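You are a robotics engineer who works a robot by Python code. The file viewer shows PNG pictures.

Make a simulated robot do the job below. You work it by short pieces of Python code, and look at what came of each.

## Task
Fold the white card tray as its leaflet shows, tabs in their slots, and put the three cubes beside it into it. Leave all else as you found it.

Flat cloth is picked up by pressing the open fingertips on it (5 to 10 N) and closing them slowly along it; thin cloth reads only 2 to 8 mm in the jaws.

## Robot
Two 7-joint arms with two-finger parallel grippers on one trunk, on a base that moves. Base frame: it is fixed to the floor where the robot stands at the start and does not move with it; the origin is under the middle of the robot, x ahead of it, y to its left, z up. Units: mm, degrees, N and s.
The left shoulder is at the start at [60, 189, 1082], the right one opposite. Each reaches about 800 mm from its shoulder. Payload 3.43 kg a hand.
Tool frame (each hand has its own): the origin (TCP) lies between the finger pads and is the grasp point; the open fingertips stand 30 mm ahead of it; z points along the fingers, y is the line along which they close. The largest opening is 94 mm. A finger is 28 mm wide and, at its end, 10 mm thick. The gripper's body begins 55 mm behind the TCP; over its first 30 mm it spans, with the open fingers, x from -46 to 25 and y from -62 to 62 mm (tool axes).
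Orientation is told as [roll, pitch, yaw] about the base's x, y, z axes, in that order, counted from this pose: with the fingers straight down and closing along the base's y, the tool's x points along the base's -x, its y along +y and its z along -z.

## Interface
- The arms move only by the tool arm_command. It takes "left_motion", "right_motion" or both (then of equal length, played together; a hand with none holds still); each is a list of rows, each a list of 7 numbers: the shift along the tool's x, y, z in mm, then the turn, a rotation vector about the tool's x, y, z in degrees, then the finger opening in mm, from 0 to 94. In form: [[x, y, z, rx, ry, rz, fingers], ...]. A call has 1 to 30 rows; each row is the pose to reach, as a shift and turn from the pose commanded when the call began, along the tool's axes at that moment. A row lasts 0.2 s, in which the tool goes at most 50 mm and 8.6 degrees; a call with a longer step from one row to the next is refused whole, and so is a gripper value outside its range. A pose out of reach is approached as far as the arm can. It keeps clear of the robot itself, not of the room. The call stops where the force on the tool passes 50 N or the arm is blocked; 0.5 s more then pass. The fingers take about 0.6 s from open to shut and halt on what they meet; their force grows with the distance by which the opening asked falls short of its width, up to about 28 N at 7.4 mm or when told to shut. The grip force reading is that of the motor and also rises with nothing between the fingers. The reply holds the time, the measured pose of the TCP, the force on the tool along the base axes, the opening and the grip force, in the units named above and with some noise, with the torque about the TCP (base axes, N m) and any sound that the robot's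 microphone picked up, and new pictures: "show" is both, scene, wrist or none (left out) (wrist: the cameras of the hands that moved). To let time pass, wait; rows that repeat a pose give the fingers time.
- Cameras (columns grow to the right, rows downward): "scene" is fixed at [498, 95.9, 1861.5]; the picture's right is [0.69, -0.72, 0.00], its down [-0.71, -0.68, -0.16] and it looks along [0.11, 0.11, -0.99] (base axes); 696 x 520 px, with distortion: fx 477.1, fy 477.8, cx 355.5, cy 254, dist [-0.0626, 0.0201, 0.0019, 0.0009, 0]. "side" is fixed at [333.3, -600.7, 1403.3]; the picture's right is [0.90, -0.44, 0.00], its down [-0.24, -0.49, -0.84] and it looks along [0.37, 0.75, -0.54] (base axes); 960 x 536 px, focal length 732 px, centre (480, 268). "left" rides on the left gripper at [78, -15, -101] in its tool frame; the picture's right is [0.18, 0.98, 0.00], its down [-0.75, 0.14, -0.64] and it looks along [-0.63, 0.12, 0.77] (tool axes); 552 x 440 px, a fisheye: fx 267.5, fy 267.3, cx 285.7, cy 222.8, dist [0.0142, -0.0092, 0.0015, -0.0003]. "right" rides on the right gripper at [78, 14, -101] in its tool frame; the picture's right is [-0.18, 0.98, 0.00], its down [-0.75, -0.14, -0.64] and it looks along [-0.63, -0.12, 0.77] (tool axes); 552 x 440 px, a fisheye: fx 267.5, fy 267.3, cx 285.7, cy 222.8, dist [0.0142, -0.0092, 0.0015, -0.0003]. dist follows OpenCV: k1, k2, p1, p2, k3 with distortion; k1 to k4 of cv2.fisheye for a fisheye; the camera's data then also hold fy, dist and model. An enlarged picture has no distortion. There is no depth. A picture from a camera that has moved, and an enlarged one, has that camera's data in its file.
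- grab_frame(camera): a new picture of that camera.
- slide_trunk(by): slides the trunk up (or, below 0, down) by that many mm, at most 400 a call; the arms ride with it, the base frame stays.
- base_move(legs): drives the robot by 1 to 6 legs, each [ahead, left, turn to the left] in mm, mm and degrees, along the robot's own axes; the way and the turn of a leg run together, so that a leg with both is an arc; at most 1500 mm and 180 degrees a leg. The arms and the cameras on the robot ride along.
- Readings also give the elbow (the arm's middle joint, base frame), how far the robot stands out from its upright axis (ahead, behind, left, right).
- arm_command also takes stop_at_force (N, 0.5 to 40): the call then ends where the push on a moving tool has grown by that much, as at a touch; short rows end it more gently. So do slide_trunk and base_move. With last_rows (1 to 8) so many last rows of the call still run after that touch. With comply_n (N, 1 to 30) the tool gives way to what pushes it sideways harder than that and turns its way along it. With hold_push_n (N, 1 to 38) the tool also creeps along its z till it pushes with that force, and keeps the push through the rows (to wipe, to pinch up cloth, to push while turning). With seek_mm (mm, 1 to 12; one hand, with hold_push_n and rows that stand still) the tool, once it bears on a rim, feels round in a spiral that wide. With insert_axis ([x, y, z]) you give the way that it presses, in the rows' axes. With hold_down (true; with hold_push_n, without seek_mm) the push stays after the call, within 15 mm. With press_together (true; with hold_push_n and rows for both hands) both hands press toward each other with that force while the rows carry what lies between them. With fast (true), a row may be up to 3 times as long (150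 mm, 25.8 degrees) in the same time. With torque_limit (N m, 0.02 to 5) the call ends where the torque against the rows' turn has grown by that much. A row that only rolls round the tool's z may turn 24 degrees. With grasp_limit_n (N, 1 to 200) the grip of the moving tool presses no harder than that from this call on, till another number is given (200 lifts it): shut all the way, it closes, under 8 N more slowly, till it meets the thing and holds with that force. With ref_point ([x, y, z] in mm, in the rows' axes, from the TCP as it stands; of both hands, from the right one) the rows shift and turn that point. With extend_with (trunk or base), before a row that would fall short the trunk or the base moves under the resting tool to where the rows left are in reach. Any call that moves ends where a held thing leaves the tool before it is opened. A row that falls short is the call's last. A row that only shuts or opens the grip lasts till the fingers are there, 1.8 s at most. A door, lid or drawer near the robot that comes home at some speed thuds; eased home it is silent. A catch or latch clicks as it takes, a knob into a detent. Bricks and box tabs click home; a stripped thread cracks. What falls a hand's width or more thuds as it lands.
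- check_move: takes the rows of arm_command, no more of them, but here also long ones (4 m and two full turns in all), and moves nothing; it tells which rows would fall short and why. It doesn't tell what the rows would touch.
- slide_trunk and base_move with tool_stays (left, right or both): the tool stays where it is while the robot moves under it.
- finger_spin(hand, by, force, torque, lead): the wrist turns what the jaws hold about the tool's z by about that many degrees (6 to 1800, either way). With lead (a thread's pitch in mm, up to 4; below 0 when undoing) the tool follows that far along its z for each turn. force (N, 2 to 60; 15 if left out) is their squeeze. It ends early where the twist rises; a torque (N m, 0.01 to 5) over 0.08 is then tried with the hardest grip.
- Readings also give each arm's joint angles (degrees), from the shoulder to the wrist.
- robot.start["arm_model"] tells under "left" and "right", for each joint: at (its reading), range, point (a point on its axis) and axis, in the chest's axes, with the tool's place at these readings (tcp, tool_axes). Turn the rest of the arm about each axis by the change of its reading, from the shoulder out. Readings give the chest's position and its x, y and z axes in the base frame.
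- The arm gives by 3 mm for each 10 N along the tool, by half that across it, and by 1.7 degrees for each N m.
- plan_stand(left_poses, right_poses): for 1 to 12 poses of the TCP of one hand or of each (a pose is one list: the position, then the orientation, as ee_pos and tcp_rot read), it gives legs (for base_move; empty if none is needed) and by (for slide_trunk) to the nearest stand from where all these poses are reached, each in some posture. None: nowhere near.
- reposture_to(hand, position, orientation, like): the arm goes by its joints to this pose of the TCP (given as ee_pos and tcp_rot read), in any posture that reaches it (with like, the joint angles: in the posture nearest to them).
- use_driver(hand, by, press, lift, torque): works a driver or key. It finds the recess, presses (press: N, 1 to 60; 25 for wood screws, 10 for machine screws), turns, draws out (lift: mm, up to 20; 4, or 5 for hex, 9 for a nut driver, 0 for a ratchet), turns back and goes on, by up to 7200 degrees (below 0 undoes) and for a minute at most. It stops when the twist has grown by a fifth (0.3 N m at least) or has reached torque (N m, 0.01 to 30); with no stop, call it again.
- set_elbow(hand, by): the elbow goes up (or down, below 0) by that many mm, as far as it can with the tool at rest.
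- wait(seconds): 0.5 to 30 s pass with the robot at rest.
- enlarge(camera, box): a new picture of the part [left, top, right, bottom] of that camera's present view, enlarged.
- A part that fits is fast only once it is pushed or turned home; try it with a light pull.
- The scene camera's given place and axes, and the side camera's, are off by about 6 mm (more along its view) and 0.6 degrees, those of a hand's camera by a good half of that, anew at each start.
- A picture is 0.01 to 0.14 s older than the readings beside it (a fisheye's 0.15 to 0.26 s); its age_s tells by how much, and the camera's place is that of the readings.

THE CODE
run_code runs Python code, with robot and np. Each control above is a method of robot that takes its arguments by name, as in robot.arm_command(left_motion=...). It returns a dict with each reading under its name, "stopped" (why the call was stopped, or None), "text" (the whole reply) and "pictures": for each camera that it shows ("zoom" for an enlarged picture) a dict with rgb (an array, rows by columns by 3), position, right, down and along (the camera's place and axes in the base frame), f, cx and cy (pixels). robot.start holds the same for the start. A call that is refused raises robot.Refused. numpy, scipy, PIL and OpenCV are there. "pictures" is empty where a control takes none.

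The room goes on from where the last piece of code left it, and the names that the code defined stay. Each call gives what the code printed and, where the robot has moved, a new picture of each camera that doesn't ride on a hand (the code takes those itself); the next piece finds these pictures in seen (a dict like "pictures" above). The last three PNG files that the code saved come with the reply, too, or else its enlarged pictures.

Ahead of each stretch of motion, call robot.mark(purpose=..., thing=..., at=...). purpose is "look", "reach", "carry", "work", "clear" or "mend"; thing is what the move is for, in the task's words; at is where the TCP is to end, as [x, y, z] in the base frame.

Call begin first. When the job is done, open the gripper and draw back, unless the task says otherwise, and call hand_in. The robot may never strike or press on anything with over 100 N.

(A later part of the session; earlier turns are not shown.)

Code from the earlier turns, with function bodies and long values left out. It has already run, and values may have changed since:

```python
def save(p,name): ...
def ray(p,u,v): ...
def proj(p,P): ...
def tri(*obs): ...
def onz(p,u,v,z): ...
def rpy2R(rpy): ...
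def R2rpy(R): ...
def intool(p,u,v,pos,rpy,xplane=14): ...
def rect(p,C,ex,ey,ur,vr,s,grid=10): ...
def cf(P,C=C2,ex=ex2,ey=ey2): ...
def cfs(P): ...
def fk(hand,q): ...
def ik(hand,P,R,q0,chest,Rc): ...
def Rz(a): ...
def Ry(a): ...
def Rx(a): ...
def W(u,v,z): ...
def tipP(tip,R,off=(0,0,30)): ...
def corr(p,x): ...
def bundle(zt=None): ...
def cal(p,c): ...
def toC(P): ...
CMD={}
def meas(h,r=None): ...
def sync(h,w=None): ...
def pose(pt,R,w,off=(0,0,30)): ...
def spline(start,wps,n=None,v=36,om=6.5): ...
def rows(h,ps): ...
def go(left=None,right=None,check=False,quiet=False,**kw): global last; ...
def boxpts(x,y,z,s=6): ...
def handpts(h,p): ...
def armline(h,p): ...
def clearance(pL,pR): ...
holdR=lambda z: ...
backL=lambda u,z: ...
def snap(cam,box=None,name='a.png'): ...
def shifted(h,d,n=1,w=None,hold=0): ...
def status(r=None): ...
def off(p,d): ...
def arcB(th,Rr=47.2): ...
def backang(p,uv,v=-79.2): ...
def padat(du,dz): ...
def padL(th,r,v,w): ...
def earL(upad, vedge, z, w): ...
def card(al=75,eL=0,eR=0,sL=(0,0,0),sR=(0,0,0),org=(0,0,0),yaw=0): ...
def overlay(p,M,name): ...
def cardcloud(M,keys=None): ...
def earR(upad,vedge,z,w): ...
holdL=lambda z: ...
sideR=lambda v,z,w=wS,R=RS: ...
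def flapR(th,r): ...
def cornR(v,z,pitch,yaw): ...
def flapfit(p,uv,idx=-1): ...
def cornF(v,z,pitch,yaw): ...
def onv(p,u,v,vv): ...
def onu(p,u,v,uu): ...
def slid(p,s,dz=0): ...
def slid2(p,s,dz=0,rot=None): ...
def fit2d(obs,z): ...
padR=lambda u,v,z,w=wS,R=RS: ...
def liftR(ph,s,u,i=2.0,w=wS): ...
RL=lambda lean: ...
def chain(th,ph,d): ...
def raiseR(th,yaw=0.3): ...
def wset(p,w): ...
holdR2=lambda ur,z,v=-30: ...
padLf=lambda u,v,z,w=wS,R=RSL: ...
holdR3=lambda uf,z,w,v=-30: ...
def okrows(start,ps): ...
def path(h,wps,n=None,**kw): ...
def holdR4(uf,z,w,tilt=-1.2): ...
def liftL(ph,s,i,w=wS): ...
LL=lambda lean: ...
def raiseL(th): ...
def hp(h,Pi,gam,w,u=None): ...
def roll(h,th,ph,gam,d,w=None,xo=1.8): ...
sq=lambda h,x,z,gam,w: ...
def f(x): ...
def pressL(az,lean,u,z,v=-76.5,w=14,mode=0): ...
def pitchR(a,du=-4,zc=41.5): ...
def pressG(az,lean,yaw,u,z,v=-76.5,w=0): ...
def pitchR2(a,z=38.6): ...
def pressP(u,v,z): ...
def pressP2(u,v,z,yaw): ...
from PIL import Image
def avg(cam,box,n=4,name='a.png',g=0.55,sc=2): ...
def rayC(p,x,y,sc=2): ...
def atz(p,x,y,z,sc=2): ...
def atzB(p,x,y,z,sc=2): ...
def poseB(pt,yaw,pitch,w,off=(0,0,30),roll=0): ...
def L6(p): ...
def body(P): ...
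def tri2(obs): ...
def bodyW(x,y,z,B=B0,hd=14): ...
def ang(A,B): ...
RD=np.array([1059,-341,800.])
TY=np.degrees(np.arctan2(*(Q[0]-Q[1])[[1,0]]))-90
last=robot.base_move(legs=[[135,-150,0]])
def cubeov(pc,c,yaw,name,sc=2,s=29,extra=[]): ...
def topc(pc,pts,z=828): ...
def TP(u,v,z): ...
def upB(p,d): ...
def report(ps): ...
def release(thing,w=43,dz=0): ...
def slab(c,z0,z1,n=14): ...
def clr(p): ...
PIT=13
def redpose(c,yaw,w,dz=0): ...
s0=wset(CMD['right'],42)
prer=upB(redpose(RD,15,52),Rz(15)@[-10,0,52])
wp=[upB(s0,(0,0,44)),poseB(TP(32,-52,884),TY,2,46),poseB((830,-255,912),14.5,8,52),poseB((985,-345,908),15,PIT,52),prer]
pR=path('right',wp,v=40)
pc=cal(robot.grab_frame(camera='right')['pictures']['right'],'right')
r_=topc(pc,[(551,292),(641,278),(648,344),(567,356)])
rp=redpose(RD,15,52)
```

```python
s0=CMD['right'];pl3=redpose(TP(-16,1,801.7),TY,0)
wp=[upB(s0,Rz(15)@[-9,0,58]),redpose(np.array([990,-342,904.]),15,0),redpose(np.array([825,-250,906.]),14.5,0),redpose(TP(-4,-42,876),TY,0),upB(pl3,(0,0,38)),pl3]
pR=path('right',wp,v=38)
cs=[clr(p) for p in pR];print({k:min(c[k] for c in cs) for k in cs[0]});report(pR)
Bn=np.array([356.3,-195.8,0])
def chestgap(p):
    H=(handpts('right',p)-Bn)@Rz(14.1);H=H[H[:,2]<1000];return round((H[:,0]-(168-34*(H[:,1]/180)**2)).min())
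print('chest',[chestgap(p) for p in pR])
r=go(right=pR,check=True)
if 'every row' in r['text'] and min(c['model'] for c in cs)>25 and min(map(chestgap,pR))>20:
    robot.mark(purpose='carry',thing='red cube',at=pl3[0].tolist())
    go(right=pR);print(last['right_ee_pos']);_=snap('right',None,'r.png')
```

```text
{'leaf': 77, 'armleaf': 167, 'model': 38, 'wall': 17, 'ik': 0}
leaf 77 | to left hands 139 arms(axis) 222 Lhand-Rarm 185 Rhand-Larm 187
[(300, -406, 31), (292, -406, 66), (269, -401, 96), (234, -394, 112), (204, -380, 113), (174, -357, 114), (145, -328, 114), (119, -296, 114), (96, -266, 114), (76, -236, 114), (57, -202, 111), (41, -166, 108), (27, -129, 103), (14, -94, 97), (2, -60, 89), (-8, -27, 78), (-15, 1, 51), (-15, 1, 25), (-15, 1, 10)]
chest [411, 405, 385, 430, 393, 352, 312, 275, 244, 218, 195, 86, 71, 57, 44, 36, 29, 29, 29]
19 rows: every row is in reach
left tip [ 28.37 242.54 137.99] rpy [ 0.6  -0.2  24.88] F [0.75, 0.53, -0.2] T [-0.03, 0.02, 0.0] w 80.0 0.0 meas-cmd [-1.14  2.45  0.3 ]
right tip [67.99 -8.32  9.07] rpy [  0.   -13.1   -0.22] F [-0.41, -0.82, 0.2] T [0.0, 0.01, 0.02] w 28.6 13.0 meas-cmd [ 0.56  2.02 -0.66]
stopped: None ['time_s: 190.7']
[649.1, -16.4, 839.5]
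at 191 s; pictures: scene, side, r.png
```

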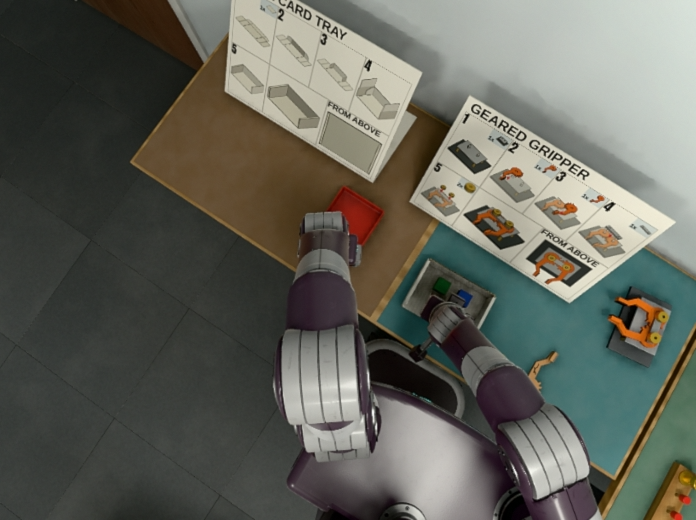

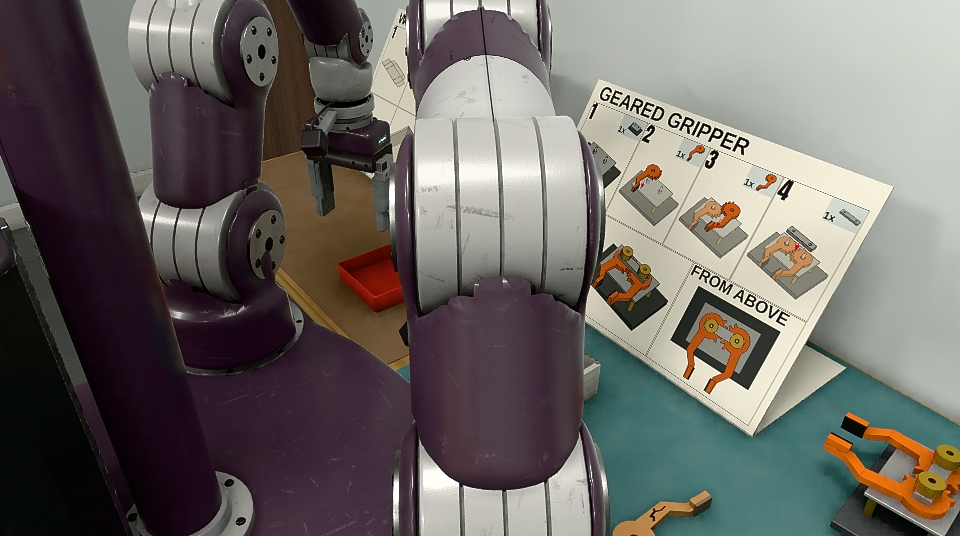

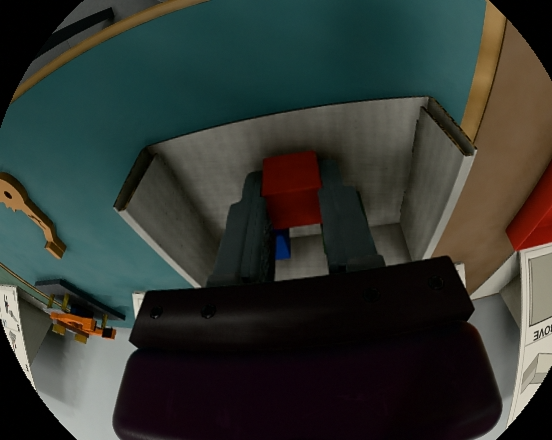

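```python
s0=wset(CMD['right'],46);end=poseB((685,-270,950),10,0,80)
pR=[s0,s0]+spline(s0,[wset(upB(s0,(0,0,48)),48),poseB(TP(-12,-40,905),TY,8,66),end],v=38)
robot.mark(purpose='clear',thing='red cube',at=end[0].tolist())
go(right=pR,grasp_limit_n=200)
zt=avg('scene',[390,245,530,365],name='zt.png',g=1,sc=2)
st=avg('side',[420,290,620,450],name='st.png',g=1,sc=1)
lf=avg('scene',[215,0,430,190],name='lf.png',g=1,sc=2)
```

```text
left tip [ 28.16 242.23 138.29] rpy [ 0.7  -0.2  24.88] F [-0.05, 0.63, 0.2] T [0.01, -0.0, -0.02] w 80.0 0.0 meas-cmd [-1.33  2.09  0.6 ]
right tip [  33.49 -262.26  149.49] rpy [ 0.    0.1  -4.02] F [0.58, 0.27, 1.2] T [-0.01, -0.01, 0.0] w 79.9 0.1 meas-cmd [-1.04  0.78  0.7 ]
stopped: None ['time_s: 194.1']
at 194 s; pictures: scene, side, zt.png, st.png, lf.png
```

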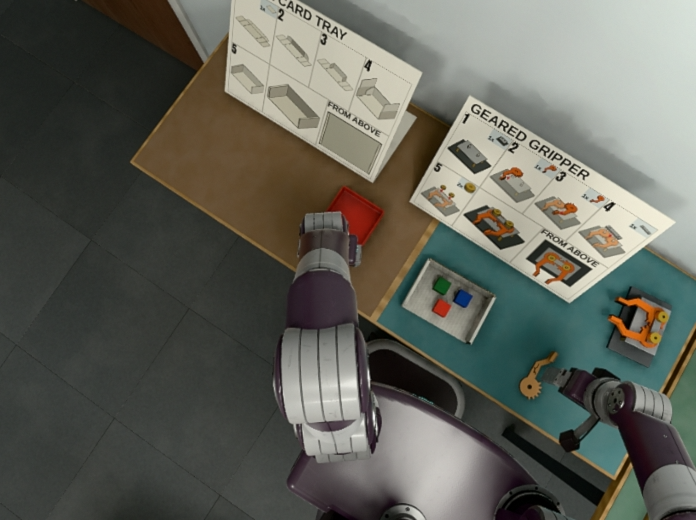

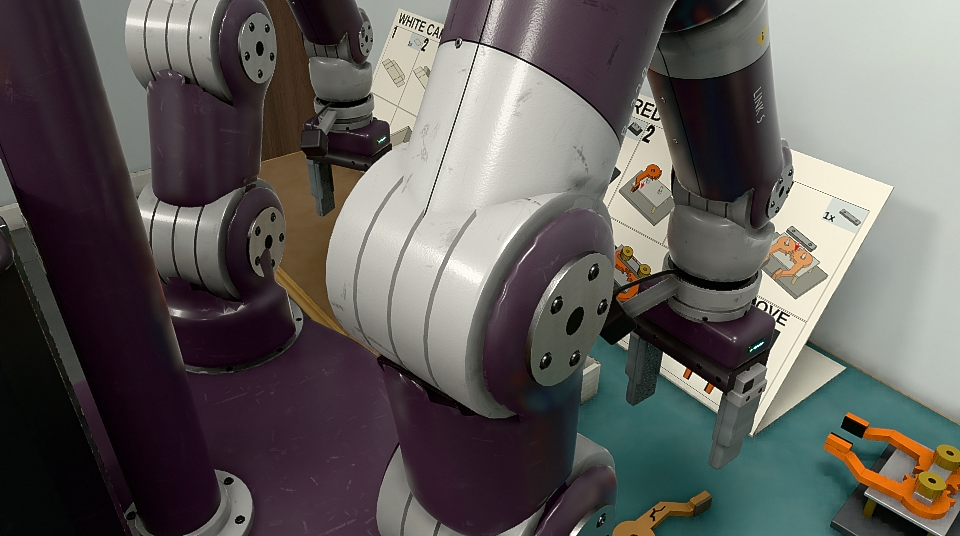

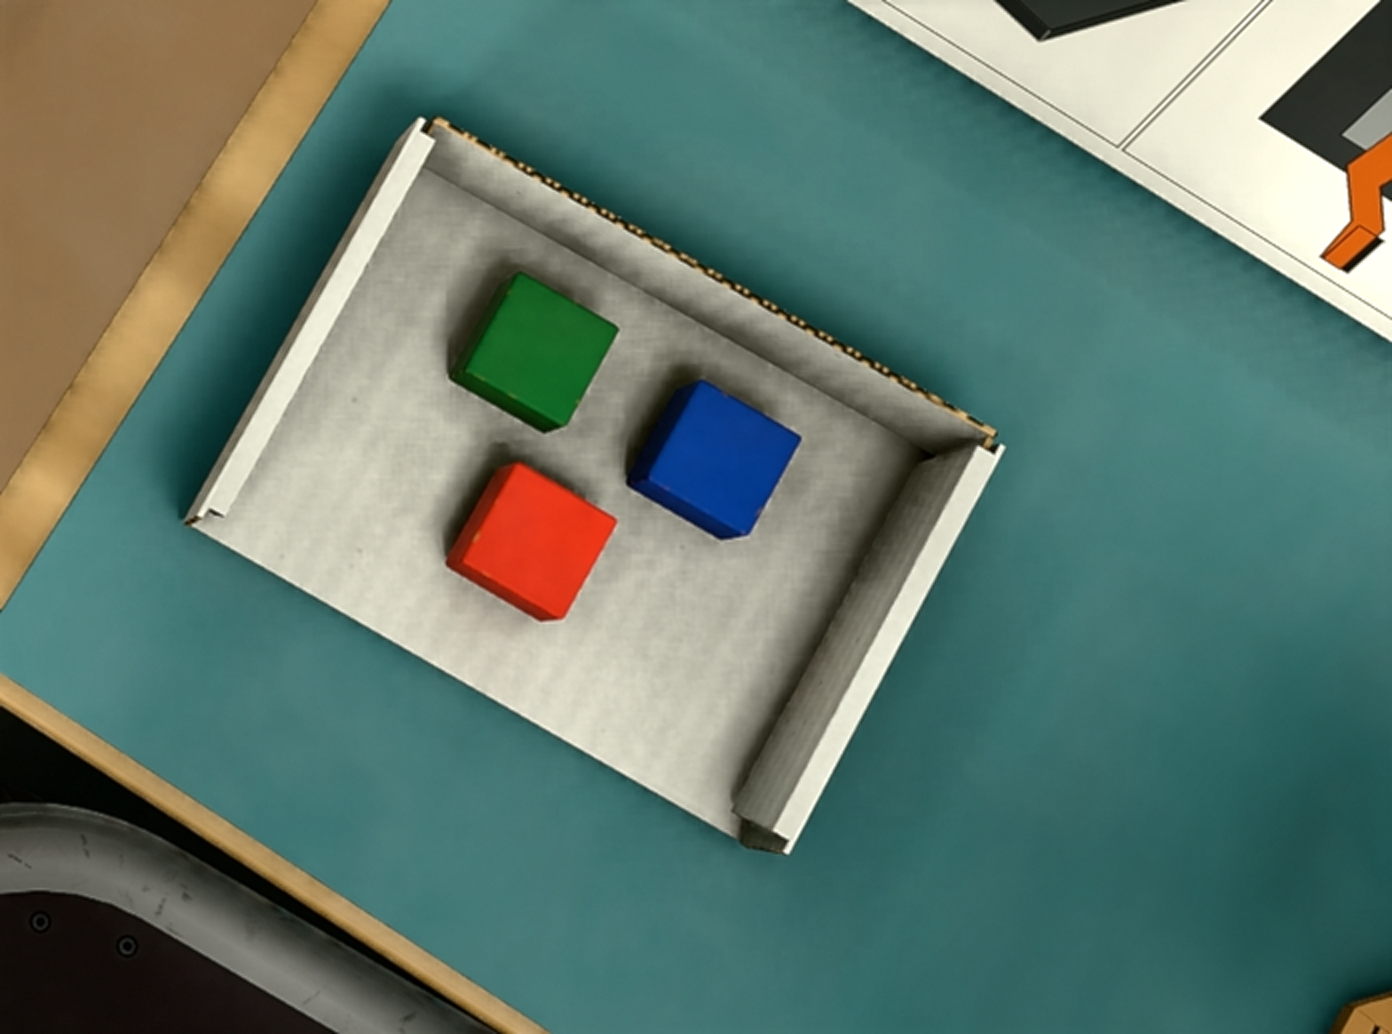

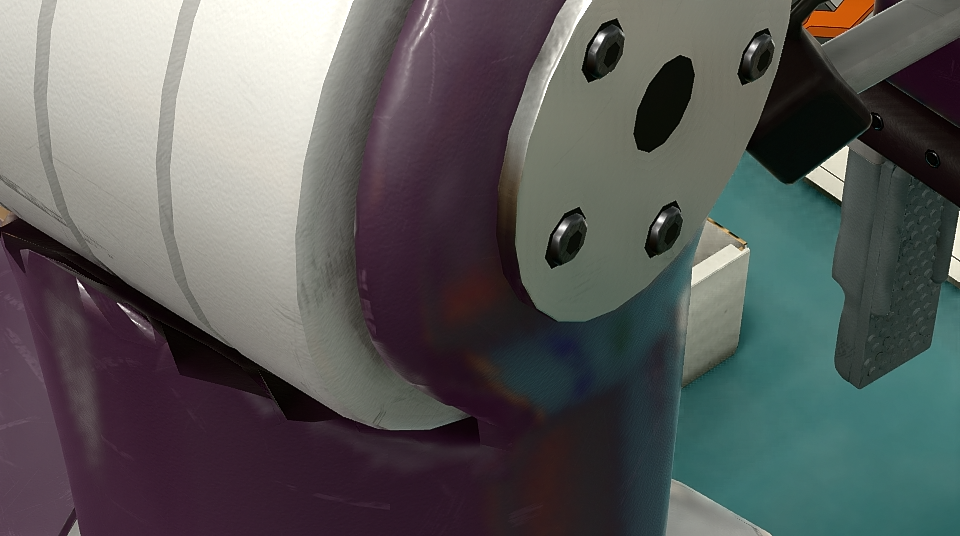

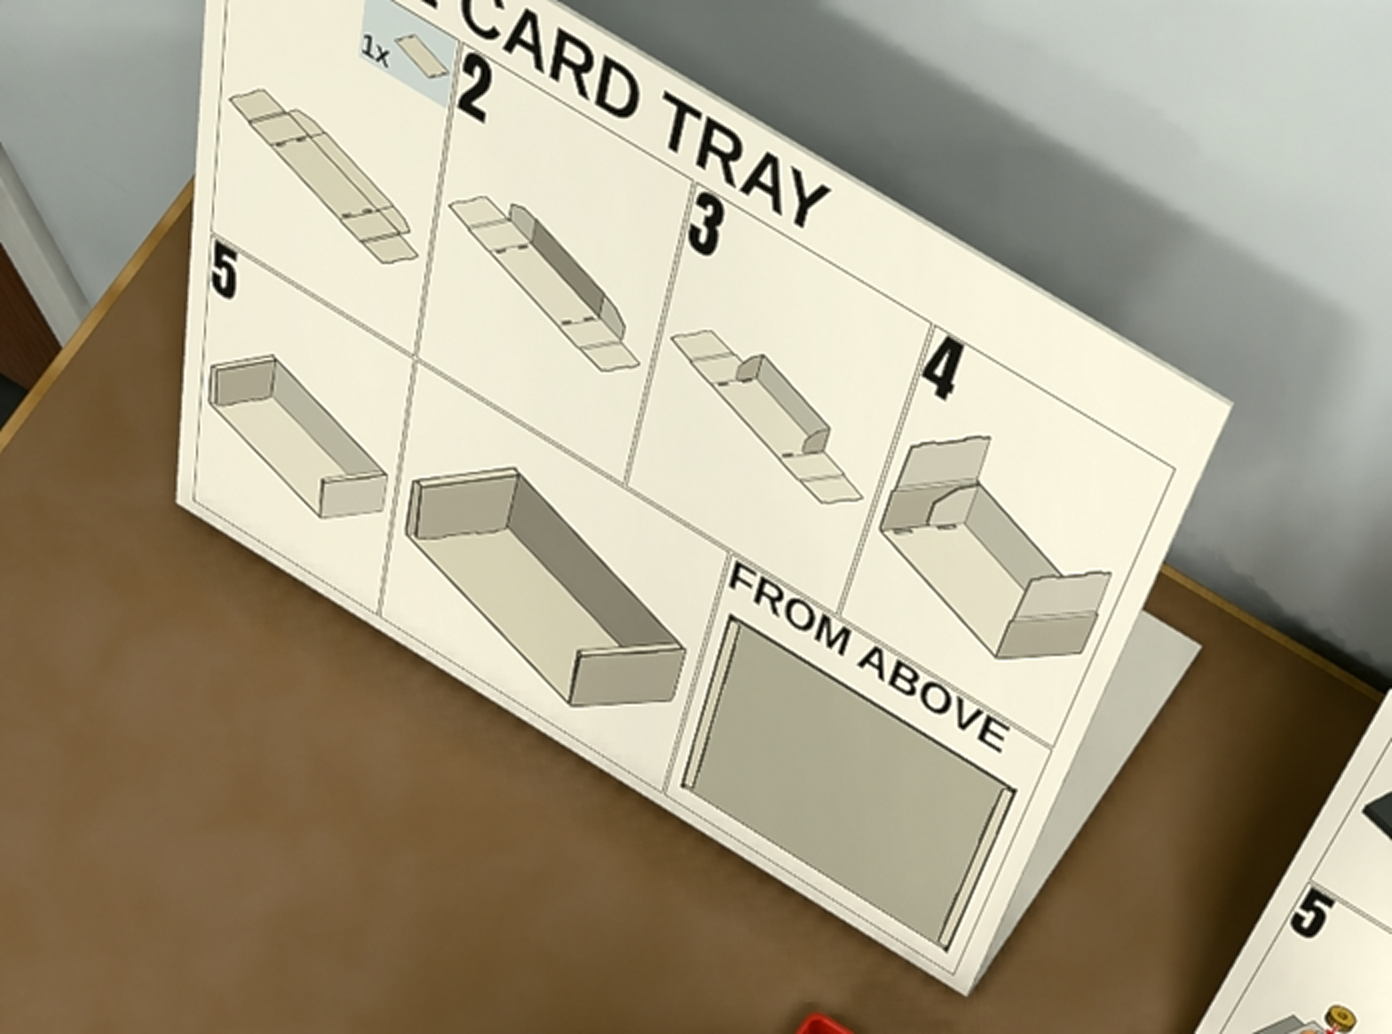

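```python
a0=robot.start['pictures']['scene']['rgb'].astype(float);a1=robot.grab_frame(camera='scene')['pictures']['scene']['rgb'].astype(float)
Image.fromarray(((a0+a1)/2).astype(np.uint8)).resize((1392,1040),Image.LANCZOS).save('blend.png')
for h in ('left','right'):
    p=cal(robot.grab_frame(camera=h)['pictures'][h],h);x,y=np.ravel(proj(p,TP(0,0,820)))[:2];print(h,x,y)
    avg(h,[int(max(0,x-80)),int(max(0,y-80)),int(min(552,x+80)),int(min(440,y+80))],name=h+'.png',g=0.8,sc=2)
```

```text
left 59.69184348308275 53.468876538382375
right 501.18189181478357 127.0182934195579
at 194 s; pictures: blend.png, left.png, right.png
```

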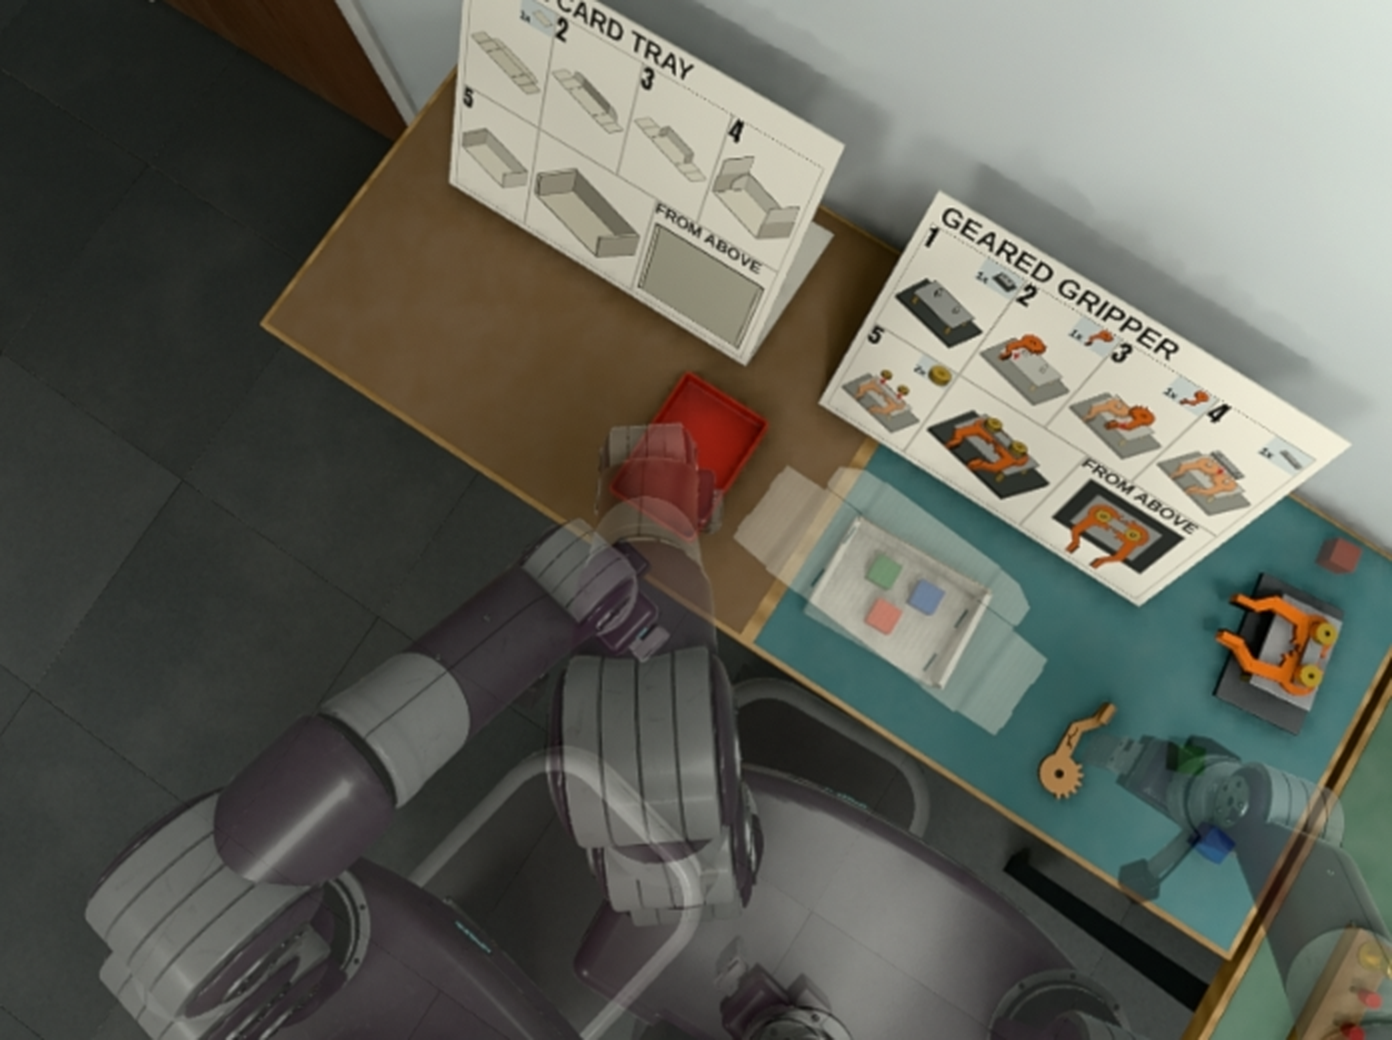

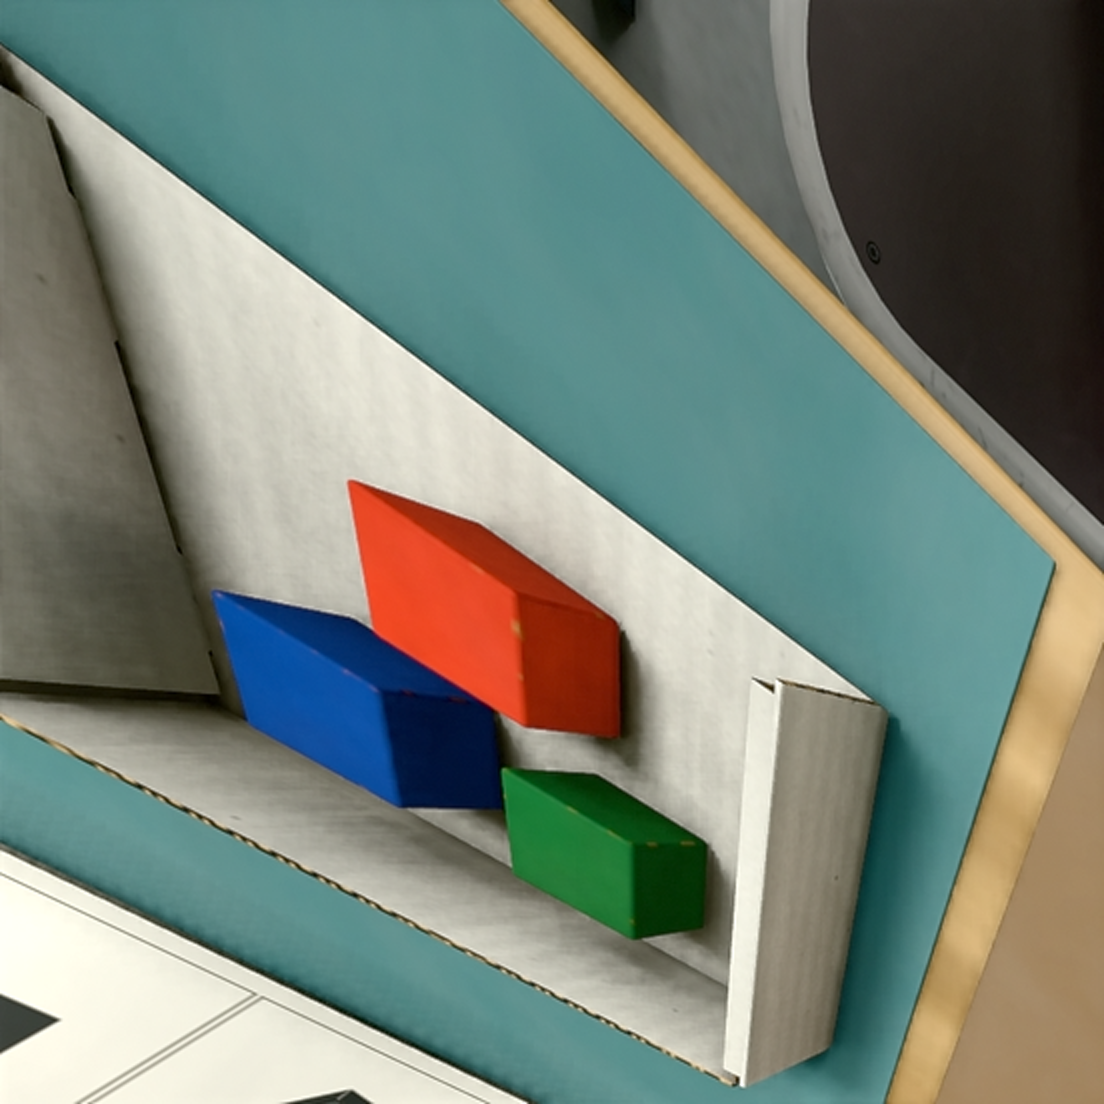

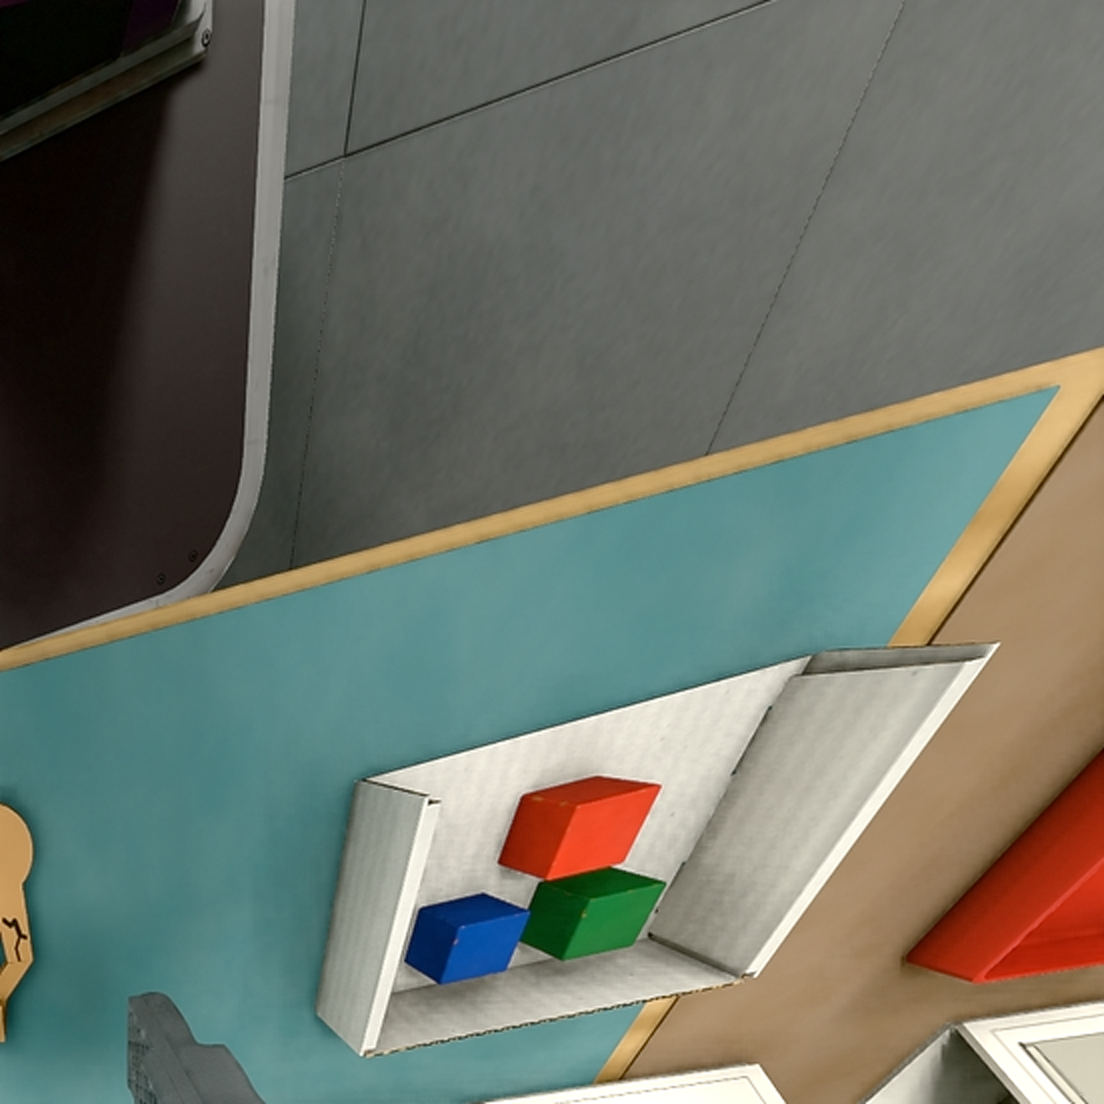

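Request:
hand_in()

```text
Handed in.
```

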